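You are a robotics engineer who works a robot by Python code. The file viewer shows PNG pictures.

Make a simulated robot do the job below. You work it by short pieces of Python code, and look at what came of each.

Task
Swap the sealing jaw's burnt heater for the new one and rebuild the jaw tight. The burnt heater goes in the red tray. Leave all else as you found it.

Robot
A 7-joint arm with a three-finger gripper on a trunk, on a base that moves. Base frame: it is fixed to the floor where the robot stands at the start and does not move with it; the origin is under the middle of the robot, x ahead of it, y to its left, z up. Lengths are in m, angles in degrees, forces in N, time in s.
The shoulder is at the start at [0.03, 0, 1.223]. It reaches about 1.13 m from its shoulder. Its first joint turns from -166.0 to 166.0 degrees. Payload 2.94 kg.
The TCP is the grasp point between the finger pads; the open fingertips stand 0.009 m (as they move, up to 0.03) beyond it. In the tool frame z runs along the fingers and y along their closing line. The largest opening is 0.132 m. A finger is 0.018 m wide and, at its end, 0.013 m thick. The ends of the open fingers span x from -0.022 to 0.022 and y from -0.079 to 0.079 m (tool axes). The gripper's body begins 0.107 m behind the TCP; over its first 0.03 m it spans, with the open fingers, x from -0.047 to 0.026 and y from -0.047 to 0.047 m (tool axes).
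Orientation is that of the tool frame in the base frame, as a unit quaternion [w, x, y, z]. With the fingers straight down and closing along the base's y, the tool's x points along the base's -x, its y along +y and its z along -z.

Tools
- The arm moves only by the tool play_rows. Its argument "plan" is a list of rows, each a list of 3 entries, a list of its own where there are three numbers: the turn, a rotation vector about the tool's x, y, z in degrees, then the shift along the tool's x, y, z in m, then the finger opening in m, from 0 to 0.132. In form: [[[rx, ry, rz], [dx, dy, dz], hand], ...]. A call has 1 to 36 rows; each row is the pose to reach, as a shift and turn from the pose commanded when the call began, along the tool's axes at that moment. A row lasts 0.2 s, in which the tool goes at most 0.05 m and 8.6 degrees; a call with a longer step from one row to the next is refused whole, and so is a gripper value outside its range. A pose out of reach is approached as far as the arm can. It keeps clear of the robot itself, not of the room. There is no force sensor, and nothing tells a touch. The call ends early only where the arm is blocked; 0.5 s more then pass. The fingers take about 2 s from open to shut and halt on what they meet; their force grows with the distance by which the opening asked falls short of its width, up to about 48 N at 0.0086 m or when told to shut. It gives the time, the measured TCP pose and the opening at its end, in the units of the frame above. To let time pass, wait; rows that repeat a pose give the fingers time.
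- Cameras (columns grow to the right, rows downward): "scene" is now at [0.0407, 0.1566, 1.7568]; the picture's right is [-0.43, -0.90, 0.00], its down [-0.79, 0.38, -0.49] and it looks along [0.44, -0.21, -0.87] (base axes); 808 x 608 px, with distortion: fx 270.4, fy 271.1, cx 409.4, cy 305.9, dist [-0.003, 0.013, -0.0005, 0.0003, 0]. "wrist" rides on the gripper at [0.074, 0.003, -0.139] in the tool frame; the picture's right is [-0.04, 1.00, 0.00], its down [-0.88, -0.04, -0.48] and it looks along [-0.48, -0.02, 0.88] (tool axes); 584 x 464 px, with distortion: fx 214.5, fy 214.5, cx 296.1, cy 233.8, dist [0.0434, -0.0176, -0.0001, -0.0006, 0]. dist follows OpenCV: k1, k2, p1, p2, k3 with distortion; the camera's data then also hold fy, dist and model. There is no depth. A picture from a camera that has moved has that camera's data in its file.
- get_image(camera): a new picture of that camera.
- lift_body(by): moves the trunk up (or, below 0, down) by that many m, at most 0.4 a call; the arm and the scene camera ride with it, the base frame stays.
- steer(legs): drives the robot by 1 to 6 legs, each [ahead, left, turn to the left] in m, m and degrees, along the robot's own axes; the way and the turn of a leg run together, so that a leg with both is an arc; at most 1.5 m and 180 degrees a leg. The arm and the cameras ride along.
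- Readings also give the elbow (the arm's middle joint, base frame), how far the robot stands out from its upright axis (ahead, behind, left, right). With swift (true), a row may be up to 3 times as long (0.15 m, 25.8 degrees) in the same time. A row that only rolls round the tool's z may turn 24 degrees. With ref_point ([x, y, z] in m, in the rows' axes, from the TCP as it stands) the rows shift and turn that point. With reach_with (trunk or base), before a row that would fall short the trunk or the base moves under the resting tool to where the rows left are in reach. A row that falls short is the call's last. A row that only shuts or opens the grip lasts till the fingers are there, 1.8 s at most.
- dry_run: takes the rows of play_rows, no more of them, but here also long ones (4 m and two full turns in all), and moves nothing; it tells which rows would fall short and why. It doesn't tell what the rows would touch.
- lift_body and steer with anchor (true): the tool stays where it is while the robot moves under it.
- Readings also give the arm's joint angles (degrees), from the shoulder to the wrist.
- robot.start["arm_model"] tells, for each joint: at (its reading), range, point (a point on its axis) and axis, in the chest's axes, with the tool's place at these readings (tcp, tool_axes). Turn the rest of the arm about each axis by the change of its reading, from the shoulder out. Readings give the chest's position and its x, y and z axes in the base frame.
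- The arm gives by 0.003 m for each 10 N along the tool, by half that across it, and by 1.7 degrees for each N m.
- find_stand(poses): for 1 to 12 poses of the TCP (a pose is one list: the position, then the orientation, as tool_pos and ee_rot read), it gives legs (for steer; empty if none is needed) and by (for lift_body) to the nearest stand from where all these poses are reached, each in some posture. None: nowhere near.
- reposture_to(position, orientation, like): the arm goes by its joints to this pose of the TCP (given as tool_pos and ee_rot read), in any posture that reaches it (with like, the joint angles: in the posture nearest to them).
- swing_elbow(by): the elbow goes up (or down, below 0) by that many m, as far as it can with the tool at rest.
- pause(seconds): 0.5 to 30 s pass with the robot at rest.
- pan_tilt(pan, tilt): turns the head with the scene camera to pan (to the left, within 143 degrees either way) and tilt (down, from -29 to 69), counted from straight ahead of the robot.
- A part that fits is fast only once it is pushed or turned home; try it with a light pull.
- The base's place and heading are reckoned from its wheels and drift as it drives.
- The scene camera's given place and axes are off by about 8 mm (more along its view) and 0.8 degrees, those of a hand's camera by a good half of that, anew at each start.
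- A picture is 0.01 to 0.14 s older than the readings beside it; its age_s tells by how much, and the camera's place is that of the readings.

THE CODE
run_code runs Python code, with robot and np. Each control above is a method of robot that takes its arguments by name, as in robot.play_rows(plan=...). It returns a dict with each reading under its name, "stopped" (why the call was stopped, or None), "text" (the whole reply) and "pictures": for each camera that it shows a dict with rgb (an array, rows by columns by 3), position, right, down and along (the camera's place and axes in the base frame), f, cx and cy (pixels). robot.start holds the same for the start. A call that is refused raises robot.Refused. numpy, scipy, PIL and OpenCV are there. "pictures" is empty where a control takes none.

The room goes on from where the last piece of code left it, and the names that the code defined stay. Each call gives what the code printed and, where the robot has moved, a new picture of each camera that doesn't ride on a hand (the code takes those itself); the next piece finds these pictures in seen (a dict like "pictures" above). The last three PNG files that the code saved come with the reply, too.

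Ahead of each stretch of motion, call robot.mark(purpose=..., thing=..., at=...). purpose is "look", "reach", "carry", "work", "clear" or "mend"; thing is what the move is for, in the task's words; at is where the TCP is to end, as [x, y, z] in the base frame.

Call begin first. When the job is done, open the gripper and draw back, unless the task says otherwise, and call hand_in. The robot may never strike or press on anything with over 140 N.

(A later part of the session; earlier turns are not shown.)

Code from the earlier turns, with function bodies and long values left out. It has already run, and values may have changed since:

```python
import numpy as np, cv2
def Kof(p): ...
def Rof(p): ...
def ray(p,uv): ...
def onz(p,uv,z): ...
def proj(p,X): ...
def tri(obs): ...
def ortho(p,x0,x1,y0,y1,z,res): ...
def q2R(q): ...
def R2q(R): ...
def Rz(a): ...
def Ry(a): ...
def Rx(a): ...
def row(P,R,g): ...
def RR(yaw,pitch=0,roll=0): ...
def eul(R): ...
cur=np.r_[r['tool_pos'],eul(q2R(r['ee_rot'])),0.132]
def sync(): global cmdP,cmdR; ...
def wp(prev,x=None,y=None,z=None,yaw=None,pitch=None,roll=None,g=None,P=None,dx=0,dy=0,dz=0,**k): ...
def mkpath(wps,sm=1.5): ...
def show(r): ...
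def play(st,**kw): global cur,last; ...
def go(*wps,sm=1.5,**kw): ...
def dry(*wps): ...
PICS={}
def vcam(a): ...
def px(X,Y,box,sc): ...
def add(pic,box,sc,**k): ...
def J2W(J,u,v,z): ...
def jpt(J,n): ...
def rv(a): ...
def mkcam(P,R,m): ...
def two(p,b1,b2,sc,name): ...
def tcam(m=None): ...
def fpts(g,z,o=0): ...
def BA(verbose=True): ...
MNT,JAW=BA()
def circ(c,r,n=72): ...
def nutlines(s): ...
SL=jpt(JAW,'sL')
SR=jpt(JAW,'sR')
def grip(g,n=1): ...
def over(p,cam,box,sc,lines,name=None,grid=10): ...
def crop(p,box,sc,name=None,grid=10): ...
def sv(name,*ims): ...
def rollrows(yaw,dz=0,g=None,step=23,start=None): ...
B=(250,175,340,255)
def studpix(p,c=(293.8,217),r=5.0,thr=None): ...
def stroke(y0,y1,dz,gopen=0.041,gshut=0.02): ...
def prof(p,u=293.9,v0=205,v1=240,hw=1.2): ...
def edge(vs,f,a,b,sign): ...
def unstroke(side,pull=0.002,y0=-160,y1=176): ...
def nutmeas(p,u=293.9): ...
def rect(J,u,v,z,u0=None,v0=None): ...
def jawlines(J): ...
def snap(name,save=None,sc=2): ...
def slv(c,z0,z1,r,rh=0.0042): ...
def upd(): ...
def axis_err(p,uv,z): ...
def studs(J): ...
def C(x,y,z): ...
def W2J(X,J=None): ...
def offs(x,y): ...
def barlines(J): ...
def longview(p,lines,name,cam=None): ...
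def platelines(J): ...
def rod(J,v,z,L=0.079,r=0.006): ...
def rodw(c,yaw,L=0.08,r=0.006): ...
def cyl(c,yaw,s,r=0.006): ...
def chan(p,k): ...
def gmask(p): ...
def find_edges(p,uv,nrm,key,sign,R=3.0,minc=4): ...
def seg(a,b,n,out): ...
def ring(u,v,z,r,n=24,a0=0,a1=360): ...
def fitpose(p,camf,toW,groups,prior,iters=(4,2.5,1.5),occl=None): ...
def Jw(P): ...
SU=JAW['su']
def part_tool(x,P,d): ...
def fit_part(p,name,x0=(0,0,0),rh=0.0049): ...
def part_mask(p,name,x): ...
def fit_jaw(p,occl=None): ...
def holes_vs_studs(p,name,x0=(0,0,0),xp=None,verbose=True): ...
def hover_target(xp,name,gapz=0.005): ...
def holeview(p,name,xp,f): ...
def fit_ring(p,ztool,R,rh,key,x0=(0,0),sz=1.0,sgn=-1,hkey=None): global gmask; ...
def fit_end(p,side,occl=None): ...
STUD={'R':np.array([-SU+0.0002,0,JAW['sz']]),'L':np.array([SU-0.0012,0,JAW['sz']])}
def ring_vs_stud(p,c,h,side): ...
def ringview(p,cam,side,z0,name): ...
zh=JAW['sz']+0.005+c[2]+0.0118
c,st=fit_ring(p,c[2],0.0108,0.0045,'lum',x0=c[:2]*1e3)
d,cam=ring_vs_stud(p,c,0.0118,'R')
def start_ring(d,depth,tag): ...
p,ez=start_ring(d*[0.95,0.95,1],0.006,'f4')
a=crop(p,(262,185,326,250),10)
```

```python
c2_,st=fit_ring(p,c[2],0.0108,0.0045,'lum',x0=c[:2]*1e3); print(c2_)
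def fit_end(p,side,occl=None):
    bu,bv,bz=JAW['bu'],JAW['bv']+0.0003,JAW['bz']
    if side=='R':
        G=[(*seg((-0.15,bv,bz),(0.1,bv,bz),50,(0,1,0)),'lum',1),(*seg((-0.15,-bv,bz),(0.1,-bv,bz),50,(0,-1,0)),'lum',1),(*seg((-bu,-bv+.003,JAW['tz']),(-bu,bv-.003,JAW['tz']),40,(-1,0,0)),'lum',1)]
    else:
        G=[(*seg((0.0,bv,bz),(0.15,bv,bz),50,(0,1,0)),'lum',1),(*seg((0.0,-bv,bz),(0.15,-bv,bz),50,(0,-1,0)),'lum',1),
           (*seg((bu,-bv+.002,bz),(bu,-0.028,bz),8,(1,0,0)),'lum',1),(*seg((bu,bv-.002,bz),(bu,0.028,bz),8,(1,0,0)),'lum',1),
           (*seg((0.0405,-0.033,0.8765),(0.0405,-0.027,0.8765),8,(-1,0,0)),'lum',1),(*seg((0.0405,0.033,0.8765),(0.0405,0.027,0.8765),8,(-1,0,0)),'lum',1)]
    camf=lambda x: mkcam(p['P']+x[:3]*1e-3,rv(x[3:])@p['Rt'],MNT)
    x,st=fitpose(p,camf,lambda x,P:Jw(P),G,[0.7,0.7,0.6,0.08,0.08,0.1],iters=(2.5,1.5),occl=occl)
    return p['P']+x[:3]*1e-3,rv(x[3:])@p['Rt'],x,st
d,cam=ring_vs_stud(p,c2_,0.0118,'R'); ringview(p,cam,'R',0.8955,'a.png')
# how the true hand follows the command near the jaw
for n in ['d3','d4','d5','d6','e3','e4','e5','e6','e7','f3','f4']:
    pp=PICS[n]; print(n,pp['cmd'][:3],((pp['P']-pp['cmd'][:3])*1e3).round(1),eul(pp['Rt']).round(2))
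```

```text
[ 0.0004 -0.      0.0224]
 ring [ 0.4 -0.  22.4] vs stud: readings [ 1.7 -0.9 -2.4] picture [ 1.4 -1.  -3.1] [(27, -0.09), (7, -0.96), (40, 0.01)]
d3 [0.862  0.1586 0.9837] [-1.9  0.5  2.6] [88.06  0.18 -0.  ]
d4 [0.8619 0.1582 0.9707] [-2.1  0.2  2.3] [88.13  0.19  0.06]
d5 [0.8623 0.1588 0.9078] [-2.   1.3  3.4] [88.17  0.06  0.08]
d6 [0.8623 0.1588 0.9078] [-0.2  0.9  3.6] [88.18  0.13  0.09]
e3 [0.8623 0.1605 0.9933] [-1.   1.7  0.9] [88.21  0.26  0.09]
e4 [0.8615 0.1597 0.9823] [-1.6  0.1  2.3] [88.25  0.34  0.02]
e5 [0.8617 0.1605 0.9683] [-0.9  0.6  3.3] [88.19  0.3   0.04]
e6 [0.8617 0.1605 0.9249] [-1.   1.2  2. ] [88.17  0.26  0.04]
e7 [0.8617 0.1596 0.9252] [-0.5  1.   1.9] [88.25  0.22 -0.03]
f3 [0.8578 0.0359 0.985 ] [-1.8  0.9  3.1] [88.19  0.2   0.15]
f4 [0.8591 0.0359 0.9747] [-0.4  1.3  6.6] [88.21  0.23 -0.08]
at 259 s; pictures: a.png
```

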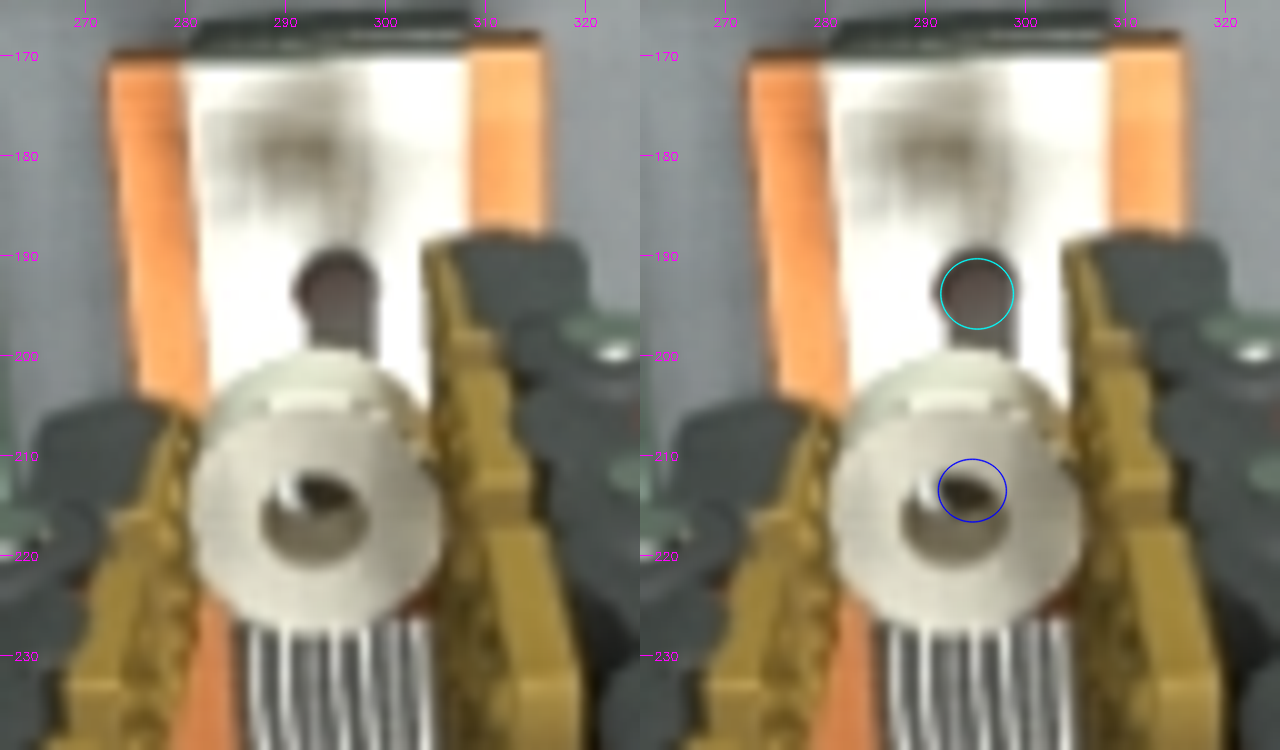

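```python
robot.mark(purpose='mend',thing='right white spacer',at=[SR[0],SR[1],0.9275])
a=wp(cur,dz=0.003,dx=-0.0007,dy=0.0005); b=wp(a,dx=-0.0007,dy=0.0005); play([a,b,wp(b,dz=-0.0015),wp(b,dz=-0.003),wp(b,dz=-0.004)])
p=snap('f4b'); ez=(p['P']-cur[:3])[2]; print(ez)
c2_,st=fit_ring(p,c[2],0.0108,0.0045,'lum',x0=c[:2]*1e3)
d,cam=ring_vs_stud(p,c2_,0.0118,'R'); ringview(p,cam,'R',0.8955,'a.png')
```

```text
t 260.5 pos [0.8568 0.039  0.9749] ypr [88.22  0.24  0.08] gap 0.0205 err mm [-0.9  2.1  1.2] J [10.6, 43.8, 23.0, 54.7, 0.4, 58.3, -99.0] stopped None
0.0020163613773469535
 ring [ 0.6 -0.  22. ] vs stud: readings [-0.7  0.2 -7.7] picture [-0.6  0.8 -8.2] [(26, -0.05), (8, -0.73), (40, -0.01)]
at 261 s; pictures: scene, a.png
```

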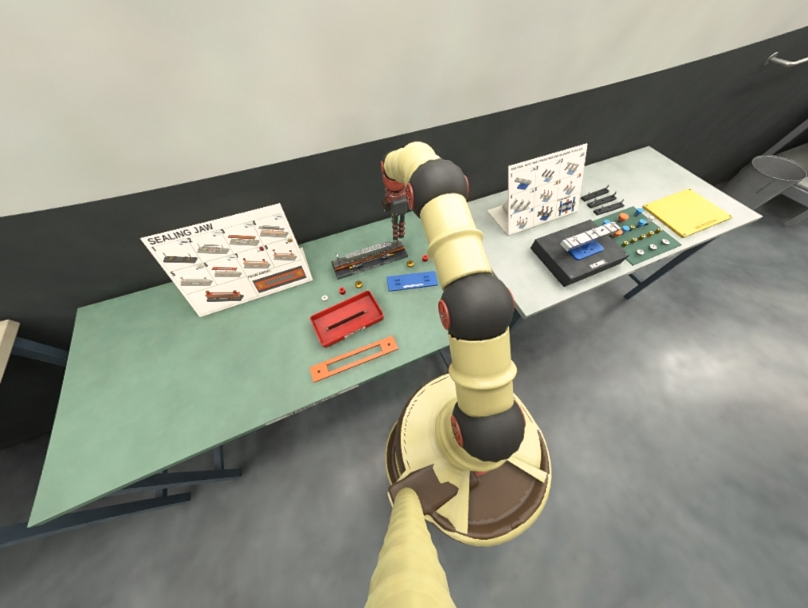

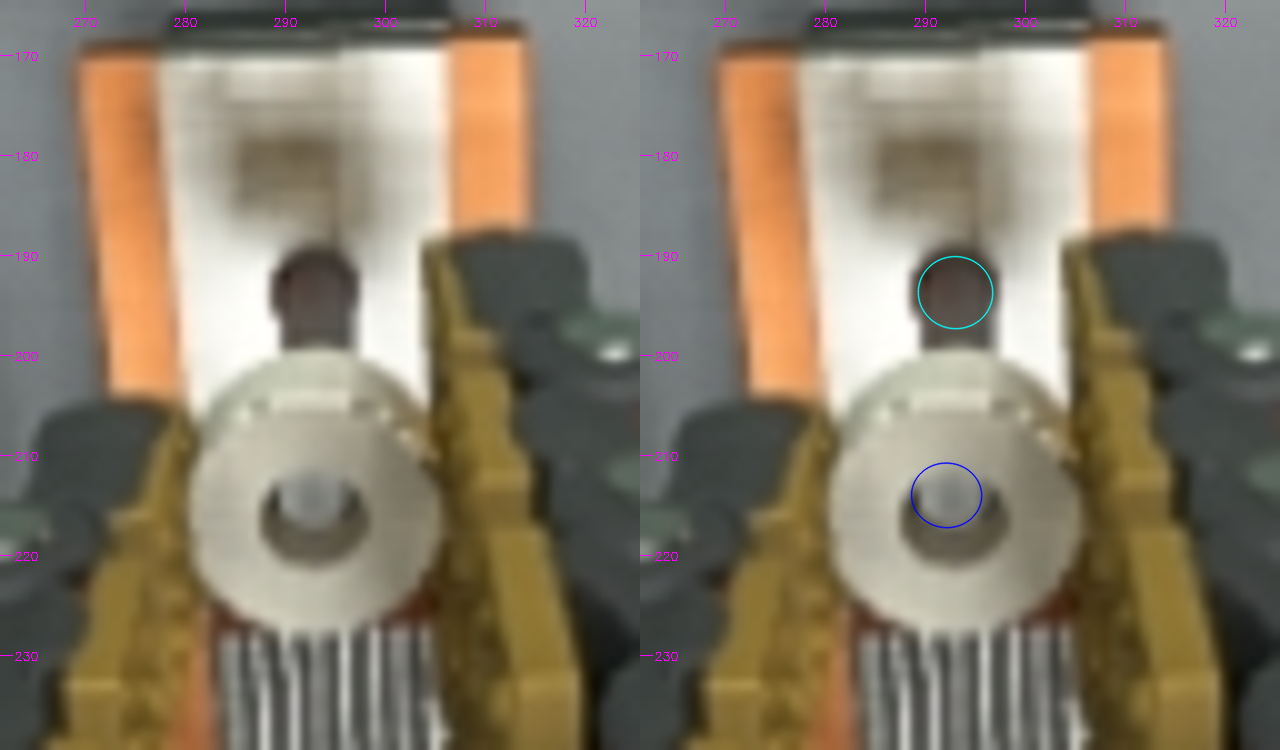

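```python
robot.mark(purpose='carry',thing='right white spacer',at=[SR[0],SR[1],0.929])
go(dict(dx=0.0002,dy=-0.0004,z=0.94,v=0.014),dict(z=0.8955+0.0218+0.0118-0.0026-0.0012,v=0.006))
q=snap('f5'); print(q['P'],fit_ring(q,c[2],0.0108,0.0045,'lum'))
grip(0.035)
u=snap('f6')
s5=PICS['sp5']['cmd']
robot.mark(purpose='reach',thing='left white spacer',at=list(PICS['sp5']['P']))
go(dict(z=0.985,v=0.025),dict(P=C(0.835,0.08,0.997)),dict(P=[s5[0]+0.008,s5[1]-0.03,0.965],yaw=s5[3]),dict(P=[s5[0],s5[1],0.93]),dict(P=[s5[0],s5[1],0.898],v=0.02))
p=snap('f7'); print(p['P'])
c,st=fit_ring(p,p['P'][2]-0.8600,0.0108,0.0045,'lum'); print(c,st)
sv('a.png',crop(q,B,6),crop(u,B,6),crop(p,B,6))
```

```text
t 262.2 pos [0.8572 0.0388 0.9287] ypr [88.22  0.32  0.17] gap 0.0205 err mm [-0.7  2.3  3.4] J [10.6, 47.3, 24.0, 53.6, 0.5, 55.0, -99.1] stopped None
[0.8567 0.0385 0.9281] (array([ 0.0006, -0.    ,  0.0219]), [(8, 0.14), (22, -0.08)])
t 263.1 pos [0.8575 0.0376 0.928 ] ypr [88.22  0.32  0.17] gap 0.0347 err mm [-0.4  1.1  2.7] J [10.7, 47.2, 24.0, 53.6, 0.4, 55.1, -99.1] stopped None
t 266.9 pos [0.7558 0.3889 0.9001] ypr [88.22  0.32  0.17] gap 0.0347 err mm [-0.2 -0.3  2.1] J [-18.2, 36.4, 32.0, 67.7, 0.5, 43.6, -70.4] stopped None
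[0.755  0.3882 0.8995]
[-0.0006  0.0012  0.0402] [(20, 0.0), (32, 0.24)]
at 267 s; pictures: scene, a.png
```

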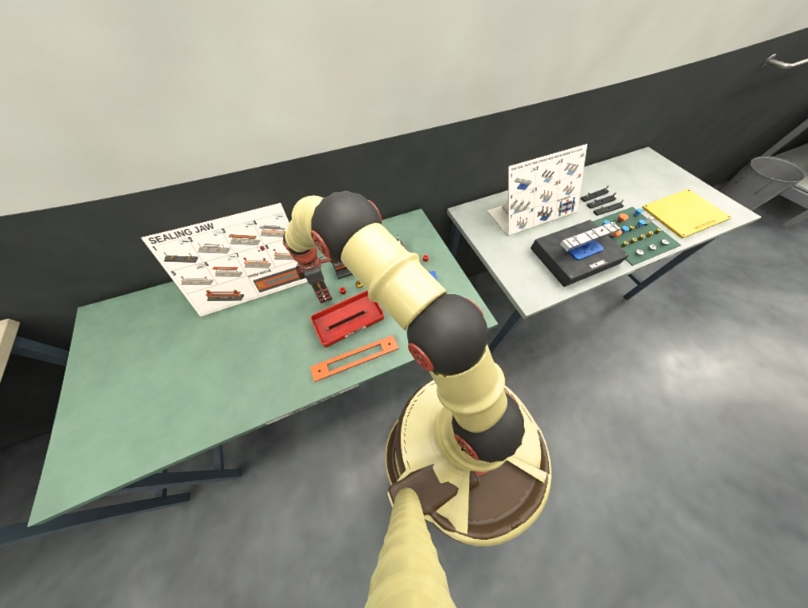

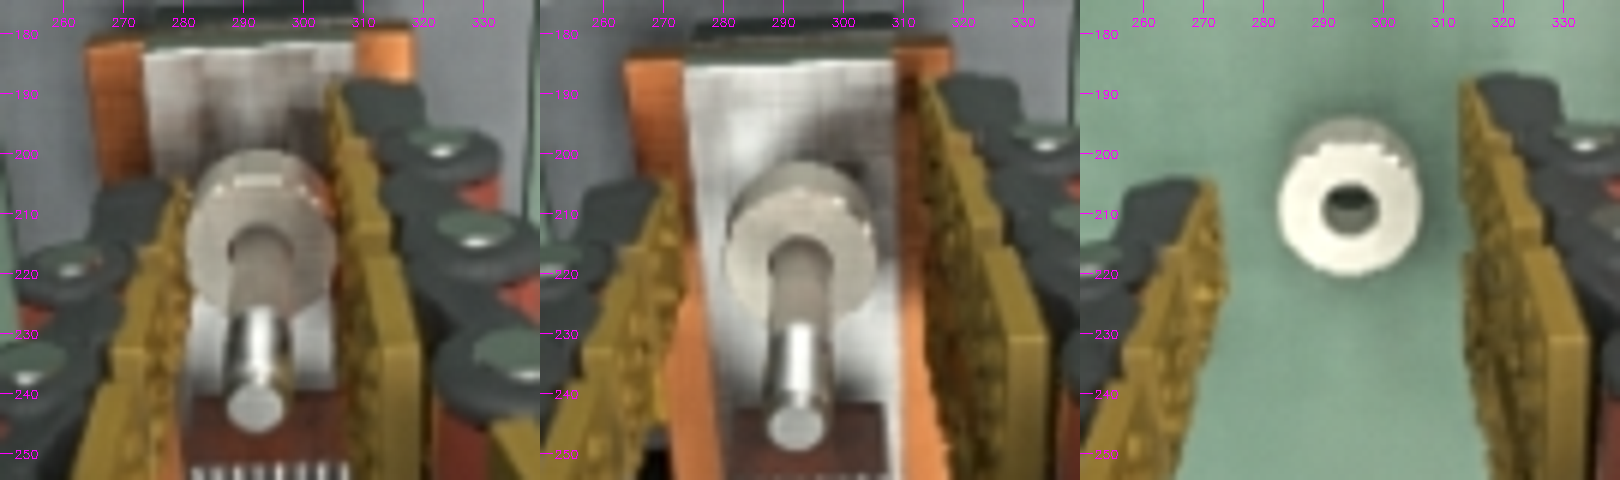

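```python
d=p['Rt']@(c-[0,0,0.0205])
go(dict(dx=d[0]*0.7,dy=d[1]*0.7,dz=d[2],v=0.012))
grip(0.015)
p=snap('f8'); c,st=fit_ring(p,0.021,0.0108,0.0045,'lum'); print(c,st,p['P'])
robot.mark(purpose='carry',thing='left white spacer',at=[SL[0],SL[1],0.9275])
zh=JAW['sz']+0.004+c[2]+0.0118
SLe=Jw(STUD['L'][None])[0]; SRe=Jw(STUD['R'][None])[0]
t=SLe-RR(88.2)@np.r_[c[:2],0]
go(dict(dz=0.04,v=0.025),dict(P=C(0.785,0.36,0.99),v=0.04),dict(P=C(t[0],t[1],1.0),v=0.035),dict(P=C(t[0],t[1],zh),v=0.008))
p=snap('f9'); c,st=fit_ring(p,c[2],0.0108,0.0045,'lum',x0=c[:2]*1e3); d,cam=ring_vs_stud(p,c,0.0118,'L'); ringview(p,cam,'L',0.8955,'a.png')
```

```text
t 268.3 pos [0.7541 0.3884 0.8809] ypr [88.22  0.32  0.17] gap 0.0347 err mm [-1.1 -1.3  2.6] J [-18.3, 37.9, 32.6, 67.2, 0.5, 42.1, -70.3] stopped None
t 269.5 pos [0.7539 0.3889 0.8809] ypr [88.22 -0.    0.16] gap 0.0203 err mm [-1.3 -0.8  2.6] J [-18.4, 37.8, 32.6, 67.2, 0.1, 42.0, -69.9] stopped None
[-0.0002 -0.      0.0217] [(20, 0.01), (32, 0.2)] [0.7528 0.3895 0.8803]
t 271.8 pos [0.8647 0.2867 0.9878] ypr [88.22 -0.    0.  ] gap 0.0203 err mm [-1.2  0.6  3.5] J [-8.3, 43.9, 21.8, 54.6, 0.1, 59.3, -80.0] stopped None
 ring [-0.3 -0.  22.2] vs stud: readings [-0.9 -0.7  4.3] picture [-0.3  0.1  1.5] [(49, -0.15), (44, -0.19), (8, -0.09), (8, 0.03)]
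at 272 s; pictures: scene, a.png
```

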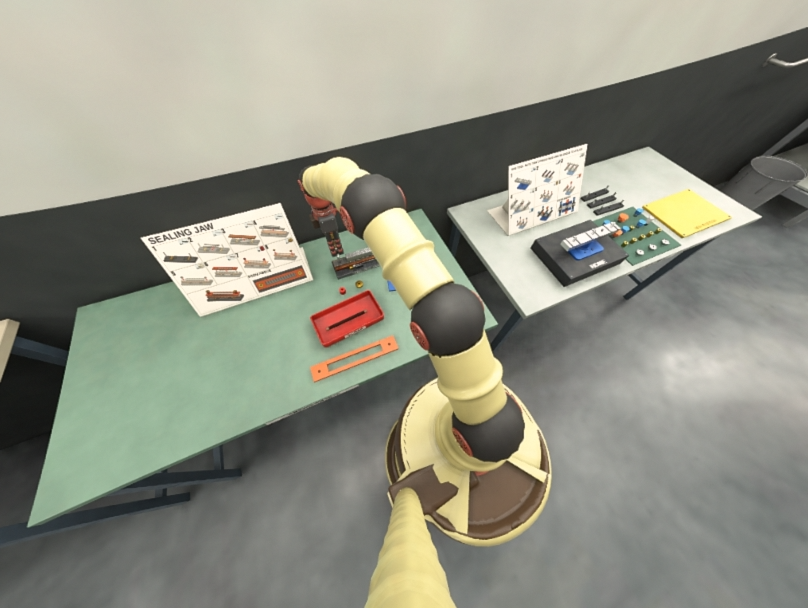

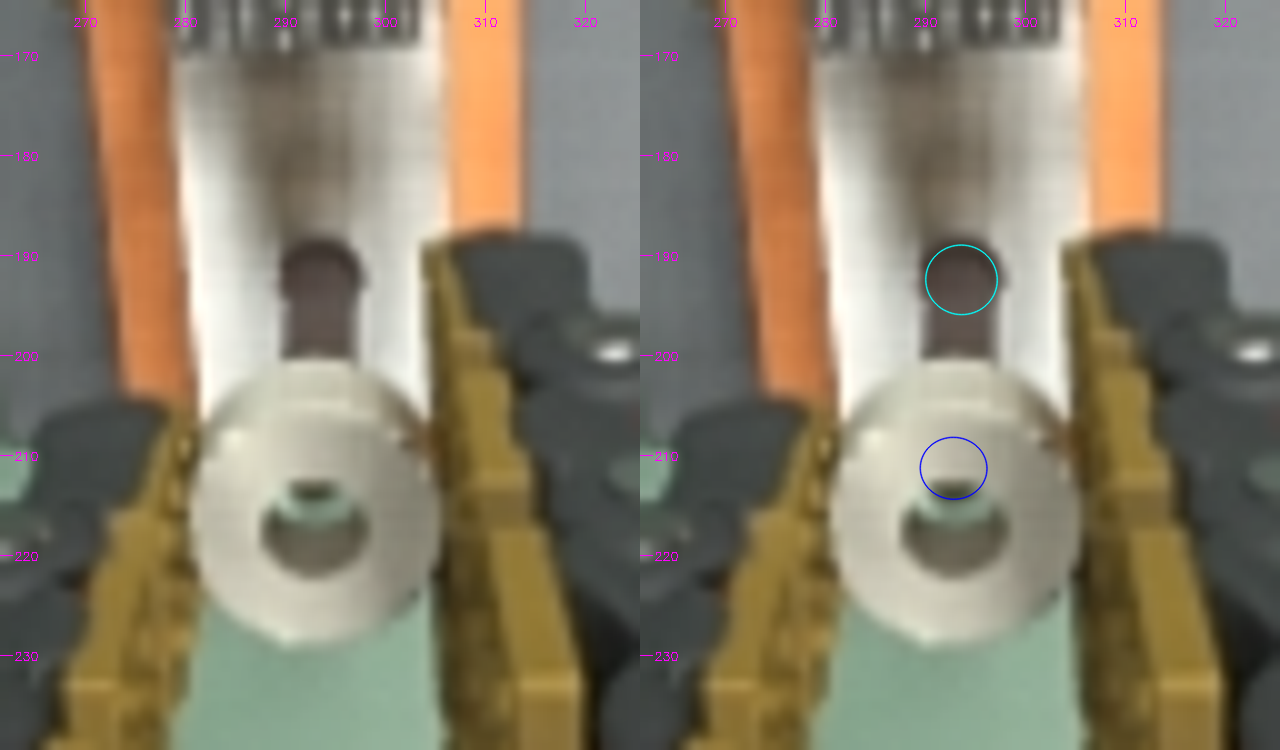

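```python
p,ez=start_ring(np.array([-0.0002,0.0001,0.0035]),0.006,'f10')
a=crop(p,(262,185,326,250),10)
if ez<0.0045:
    go(dict(z=0.94,v=0.014),dict(z=0.8955+c[2]+0.0118-0.0028-0.0014,v=0.006))
    q=snap('f11'); print(q['P'],fit_ring(q,c[2],0.0108,0.0045,'lum'))
    sv('a.png',a,crop(q,(262,185,326,250),10))
else: sv('a.png',a)
```

```text
t 273.1 pos [0.8647 0.2875 0.977 ] ypr [88.22  0.16  0.16] gap 0.0203 err mm [-1.4  1.5  2.2] J [-8.3, 44.5, 22.1, 54.5, 0.2, 58.6, -80.0] stopped None
 z error 2.6
t 274.7 pos [0.8658 0.2885 0.928 ] ypr [88.22  0.16  0.16] gap 0.0203 err mm [-0.3  2.5  2.7] J [-8.3, 48.0, 23.1, 53.4, 0.3, 55.2, -80.0] stopped None
[0.8648 0.2881 0.9286] (array([-0.0003,  0.    ,  0.0217]), [(9, -0.34), (21, -0.15)])
at 275 s; pictures: scene, a.png
```

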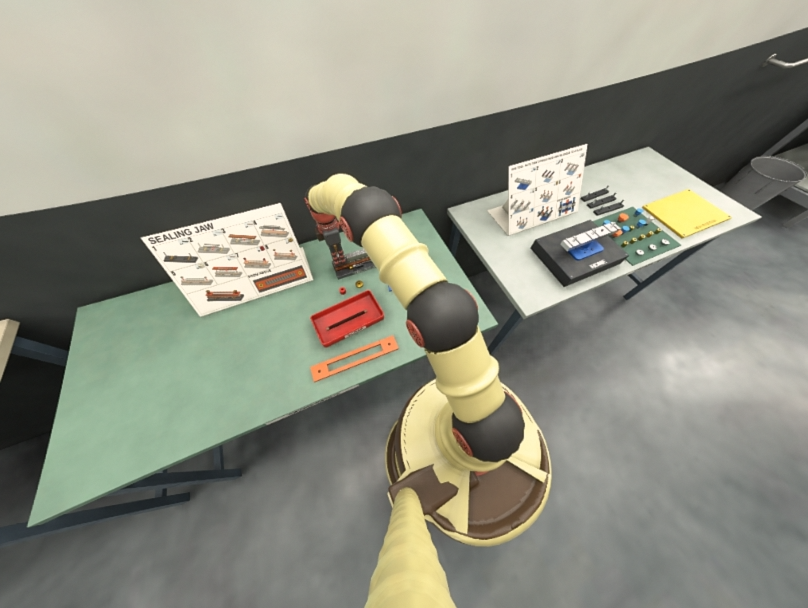

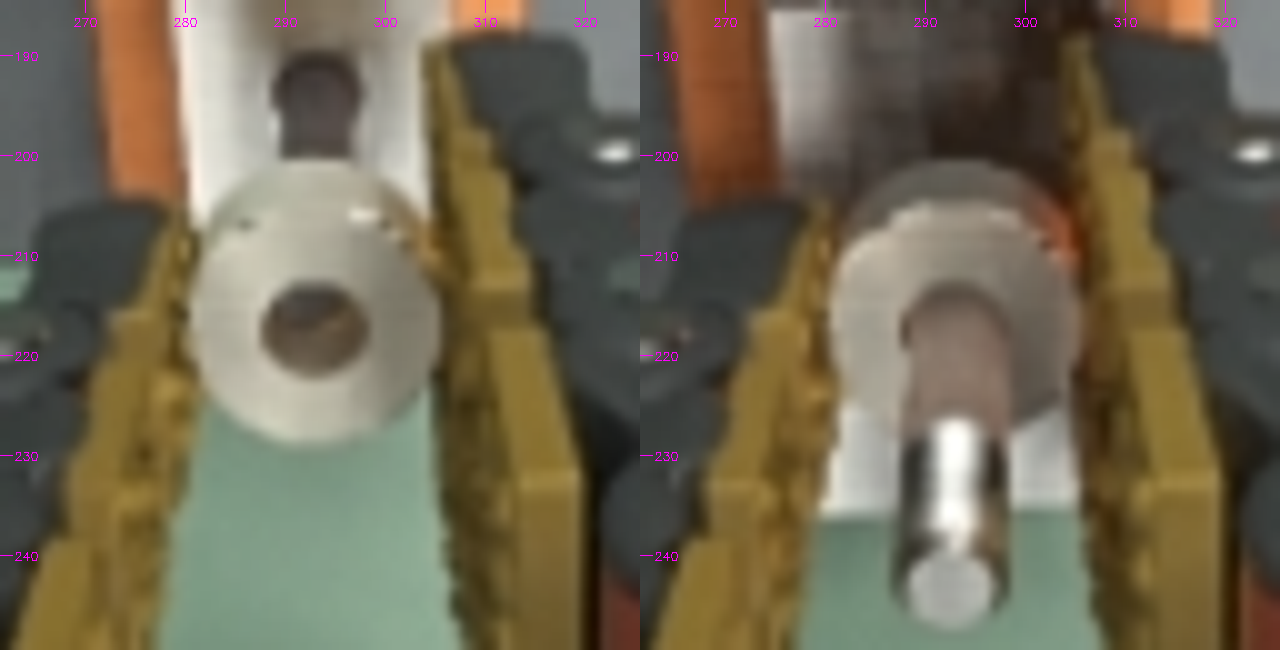

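```python
grip(0.035)
u=snap('f12')
g6=PICS['g6']['cmd']
robot.mark(purpose='reach',thing='orange guard',at=list(PICS['g6']['P']))
go(dict(z=0.985,v=0.025),dict(P=C(0.82,0.297,0.995),g=0.045),dict(P=[g6[0]+0.02,g6[1]-0.003,0.955],g=0.068,yaw=g6[3]),dict(P=[g6[0],g6[1],0.905],v=0.03),dict(P=[g6[0],g6[1]+0.0005,g6[2]+0.002],v=0.012))
p0=snap('i1'); print(p0['P'])
xp,st=fit_part(p0,'guard',(-5,0,0)); print(xp,st)
grip(0.043)
p=snap('i2'); print(p['P'],eul(p['Rt']))
xp,st=fit_part(p,'guard',xp[:3]); print(xp,st)
sv('a.png',crop(p0,(200,0,390,350),3,grid=20),crop(p,(200,0,390,350),3,grid=20)); sv('b.png',crop(u,B,7),crop(PICS['sp2'],B,7))
```

```text
t 275.7 pos [0.866  0.2861 0.9275] ypr [88.22  0.16  0.16] gap 0.0347 err mm [-0.1  0.1  2.2] J [-8.3, 48.1, 23.1, 53.3, 0.2, 55.3, -79.9] stopped None
t 279.6 pos [0.48   0.3598 0.8816] ypr [87.89  0.08  0.08] gap 0.0669 err mm [-0.8  0.1  3.3] J [-26.4, 6.9, 49.4, 104.9, 0.6, 18.5, -62.1] stopped None
[0.4796 0.3594 0.8817]
[-5.8291  0.2977  1.8609  0.0993  0.3136 -0.0441] [(25, -0.03), (25, -0.02), (12, -0.19), (12, -0.23), (12, 0.03), (32, 0.25), (12, 0.5)]
t 281.2 pos [0.4797 0.3593 0.8818] ypr [87.89  0.08  0.24] gap 0.0536 err mm [-1.1 -0.4  3.5] J [-26.4, 6.9, 49.4, 105.0, 0.6, 18.6, -62.0] stopped None
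[0.4791 0.359  0.8819] [87.8789  0.0586  0.196 ]
[-6.0614  0.0171  2.1666  0.0816  0.2405 -0.0232] [(23, -0.06), (23, -0.05), (12, -0.21), (12, -0.2), (12, 0.02), (32, 0.25), (12, 0.56)]
at 281 s; pictures: scene, a.png, b.png
```

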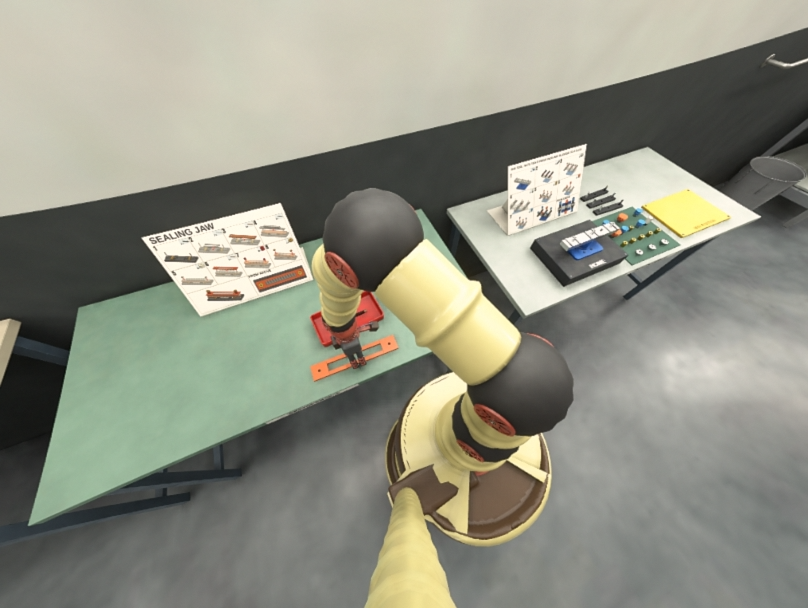

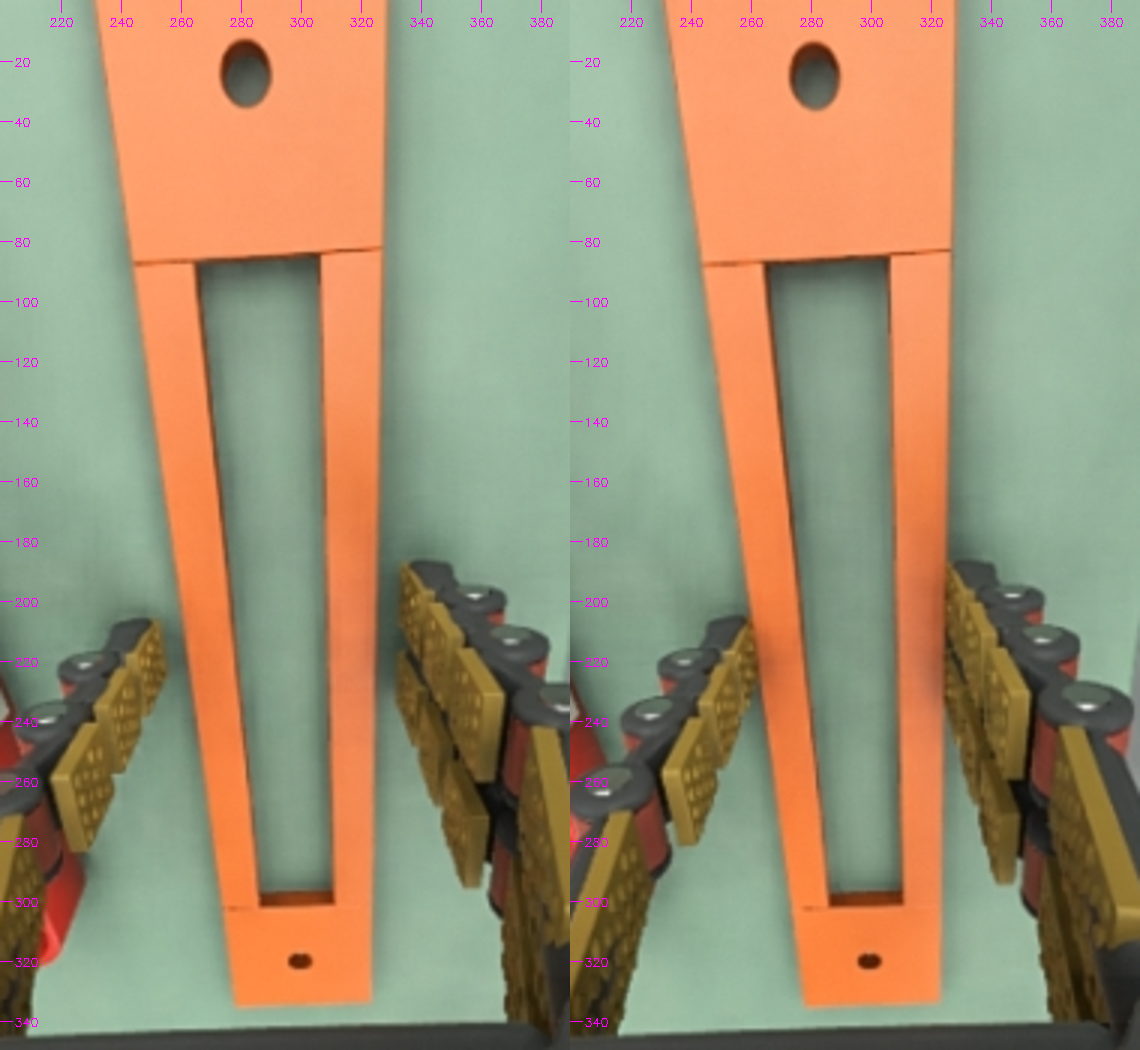

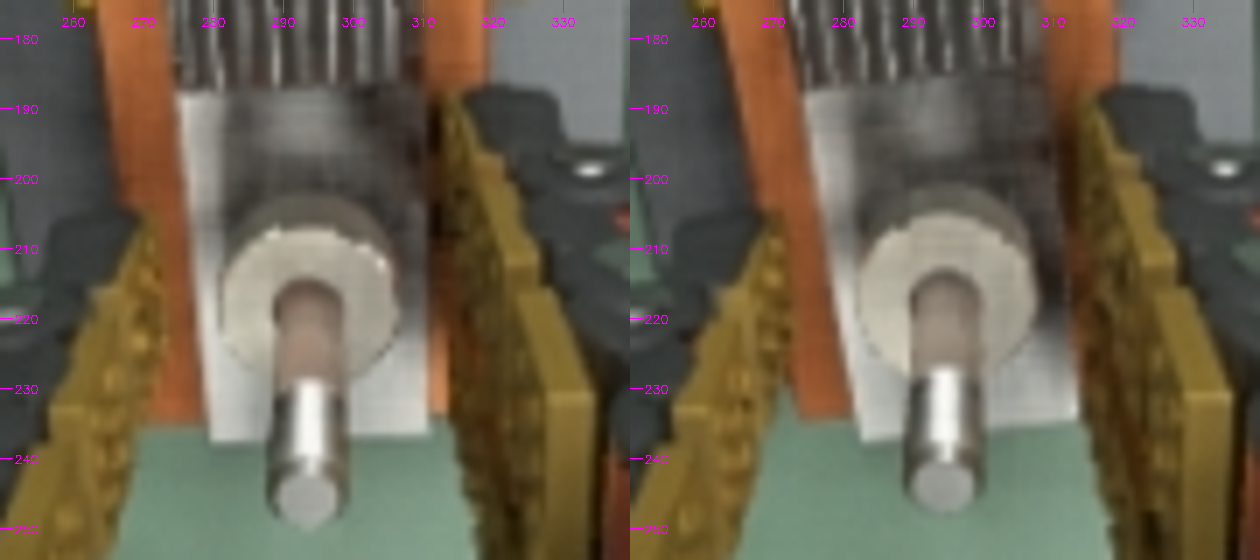

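```python
T,yw=hover_target(xp,'guard'); print(T,yw)
robot.mark(purpose='carry',thing='orange guard',at=[T[0],T[1],0.94])
go(dict(dz=0.02,v=0.01),sm=1)
p=snap('i2b'); x2,st=fit_part(p,'guard',xp[:3]); print(x2)
assert abs(x2[2]-xp[2])<1.0 and abs(x2[4]-xp[4])<0.4
go(dict(dz=0.03,v=0.03),dict(P=C(0.53,0.335,0.97)),dict(P=C(T[0]-0.05,T[1]+0.02,1.005),yaw=yw),dict(P=C(T[0],T[1]-0.0005,1.002),v=0.025),dict(P=C(T[0]-0.0003,T[1]-0.0005,T[2]+0.0005),v=0.008))
p=snap('i3'); print(p['P'],eul(p['Rt']))
xp,H=holes_vs_studs(p,'guard',xp[:3])
holeview(p,'guard',xp,'a.png'); longview(p,[rect(JAW,JAW['bu'],JAW['bv'],JAW['bz']),rect(JAW,0.095,0.012,0.915)]+studs(JAW),'b.png')
```

```text
[0.8609 0.157  0.9873] 88.16564678852855
t 282.1 pos [0.4815 0.3595 0.9013] ypr [87.89 -0.    0.16] gap 0.0536 err mm [ 0.7 -0.2  3. ] J [-26.4, 4.9, 48.2, 106.2, 0.5, 20.7, -61.9] stopped None
[-5.9991  0.0106  2.1611  0.102   0.233  -0.0167]
t 286.1 pos [0.8599 0.1574 0.9881] ypr [87.89 -0.    0.16] gap 0.0536 err mm [-1.7  1.7  3. ] J [1.5, 41.7, 22.7, 57.4, 0.1, 58.0, -89.5] stopped None
[0.8592 0.157  0.9886] [87.9336  0.0421  0.1789]
 part [-6.35  0.02  2.1   0.17  0.39  0.01] [(23, -0.02), (23, 0.01), (12, -0.1), (12, -0.2), (12, 0.01), (32, -0.16), (12, 0.59)]
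 jaw [ 1.39 -0.04 -0.15  0.   -0.04  0.07] [(38, -0.04)]
 by readings R [  0.2  -2.3 956.6] L [  0.2  -1.1 955.1] | by picture R [  0.2  -0.7 956.5] L [  0.2   0.2 955. ]
at 286 s; pictures: scene, a.png, b.png
```

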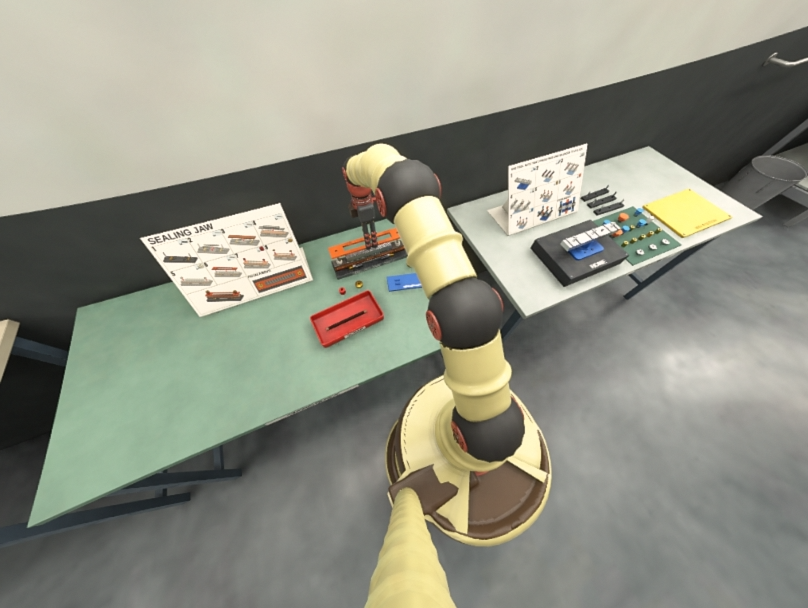

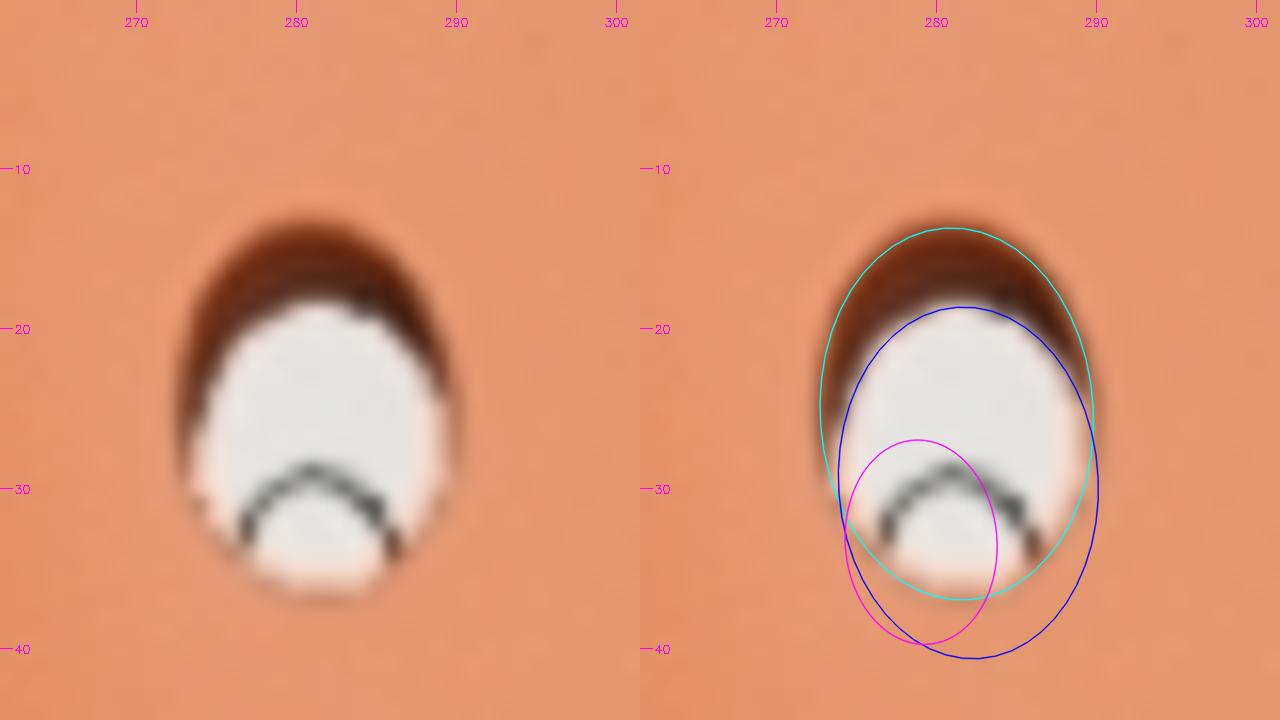

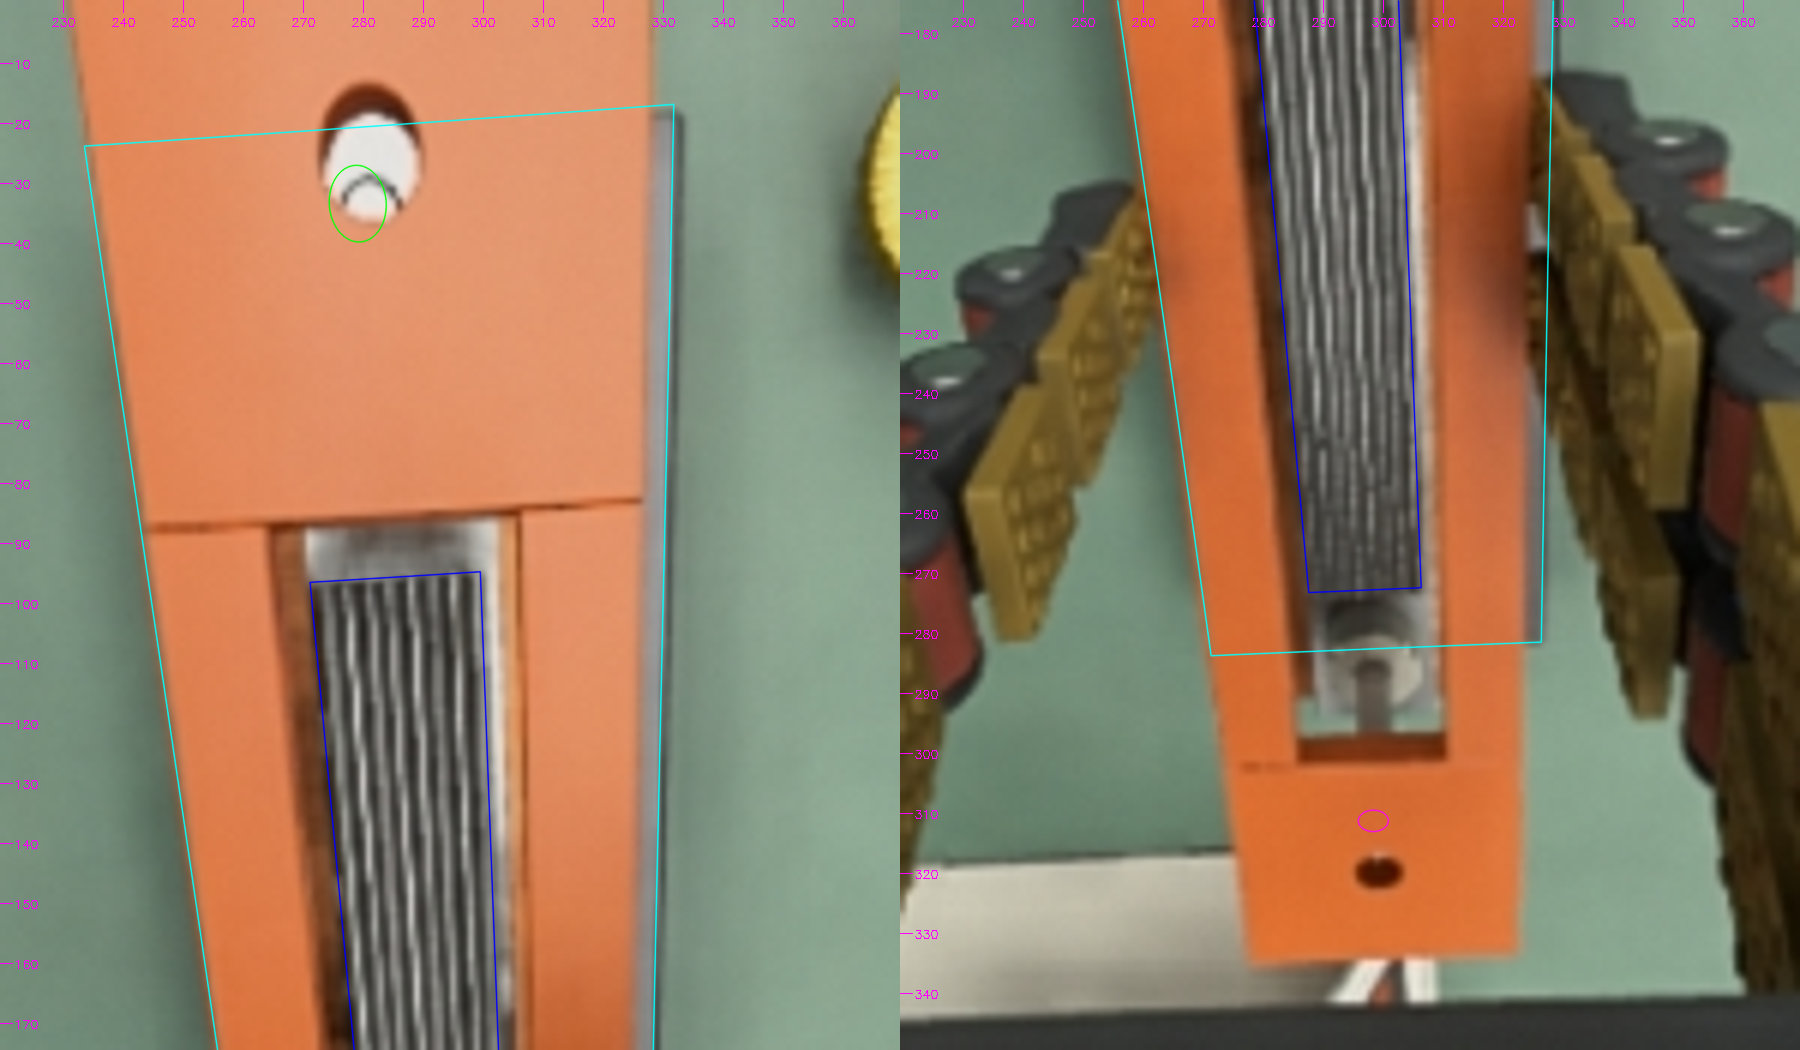

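```python
go(dict(dy=0.0007,dx=0.0004,dz=-0.002,yaw=cur[3]+0.18,n=1),dict(dz=-0.011,v=0.004),sm=1)
p=snap('i4'); print(p['P'],eul(p['Rt']))
xp2,H=holes_vs_studs(p,'guard',xp[:3])
sv('a.png',crop(p,(255,0,305,50),12),crop(p,(275,290,325,340),12))
```

```text
t 287.4 pos [0.861  0.1582 0.9743] ypr [88.38 -0.    0.32] gap 0.0536 err mm [-1.   1.8  2.2] J [1.4, 42.7, 23.0, 57.1, 0.1, 57.1, -89.8] stopped None
[0.8603 0.1575 0.9737] [88.3784  0.0302  0.3187]
 part [-6.2  -0.05  1.99  0.23  0.38  0.01] [(23, -0.17), (23, -0.02), (12, -0.01), (12, -0.26), (12, -0.09), (32, 0.32), (12, 0.24)]
 jaw [ 0.88 -0.24 -0.06 -0.   -0.02  0.06] [(37, -0.02), (1, 0.07)]
 by readings R [  0.6  -0.3 941.8] L [  0.6  -1.1 940.3] | by picture R [  0.4   0.7 941.8] L [  0.4  -0.3 940.3]
at 287 s; pictures: scene, a.png
```

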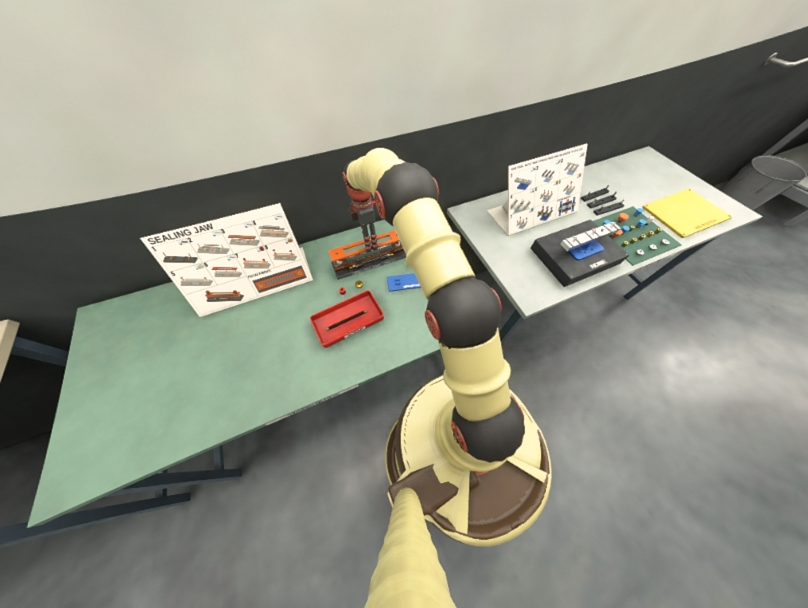

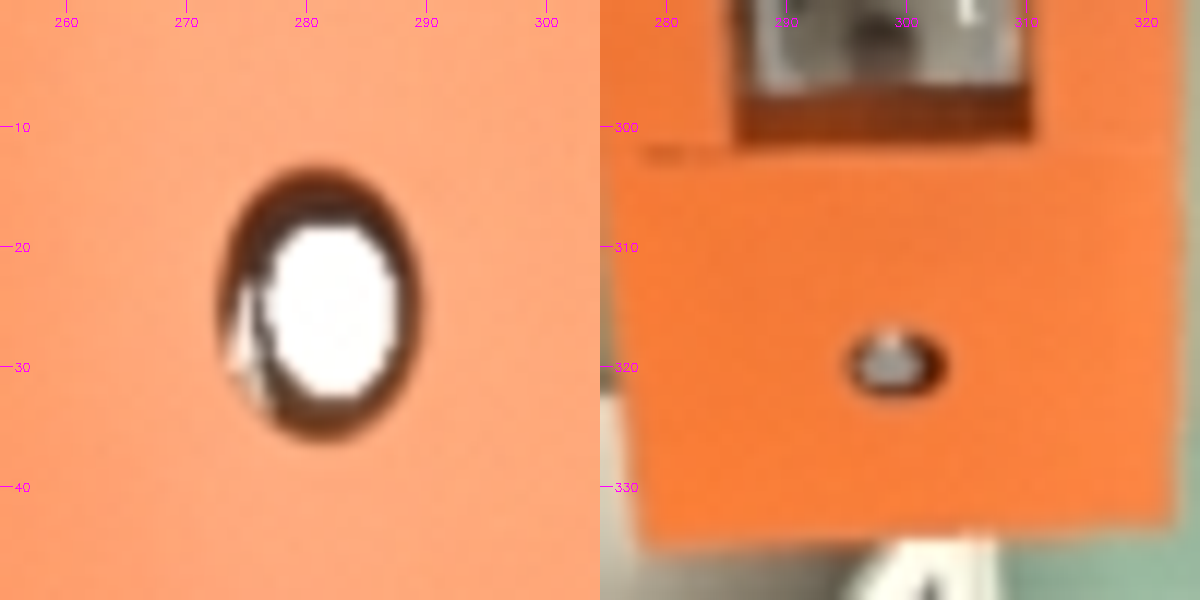

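```python
go(dict(yaw=cur[3]-0.1,dy=0.0001,z=0.952,v=0.01),dict(z=0.9404-0.0025-0.0016,v=0.004))
p=snap('i5'); print(p['P'],eul(p['Rt']))
xp2,H=holes_vs_studs(p,'guard',xp[:3])
sv('a.png',crop(p,(200,0,390,350),3,grid=20),crop(PICS['g2'],(200,0,390,350),3,grid=20))
```

```text
t 289.2 pos [0.8622 0.1584 0.9562] ypr [88.22 -0.08  0.08] gap 0.0535 err mm [ 0.2  1.9 19.9] J [1.4, 45.7, 22.8, 55.2, 0.0, 56.4, -89.4] stopped None
[0.8608 0.1577 0.9552] [88.1507 -0.0279  0.0996]
 part [-6.11  0.19 -6.68  0.34  0.37  0.07] [(22, -0.27), (23, -0.03), (11, -0.26), (12, -0.33), (24, -0.17), (11, 0.13)]
 jaw [ 1.24  0.18  0.01  0.02 -0.03  0.05] [(34, -0.01), (1, 0.82)]
 by readings R [  0.8  -0.5 932.2] L [  0.8  -0.  930.4] | by picture R [  1.    0.8 932.1] L [  1.    1.1 930.5]
at 289 s; pictures: scene, a.png
```

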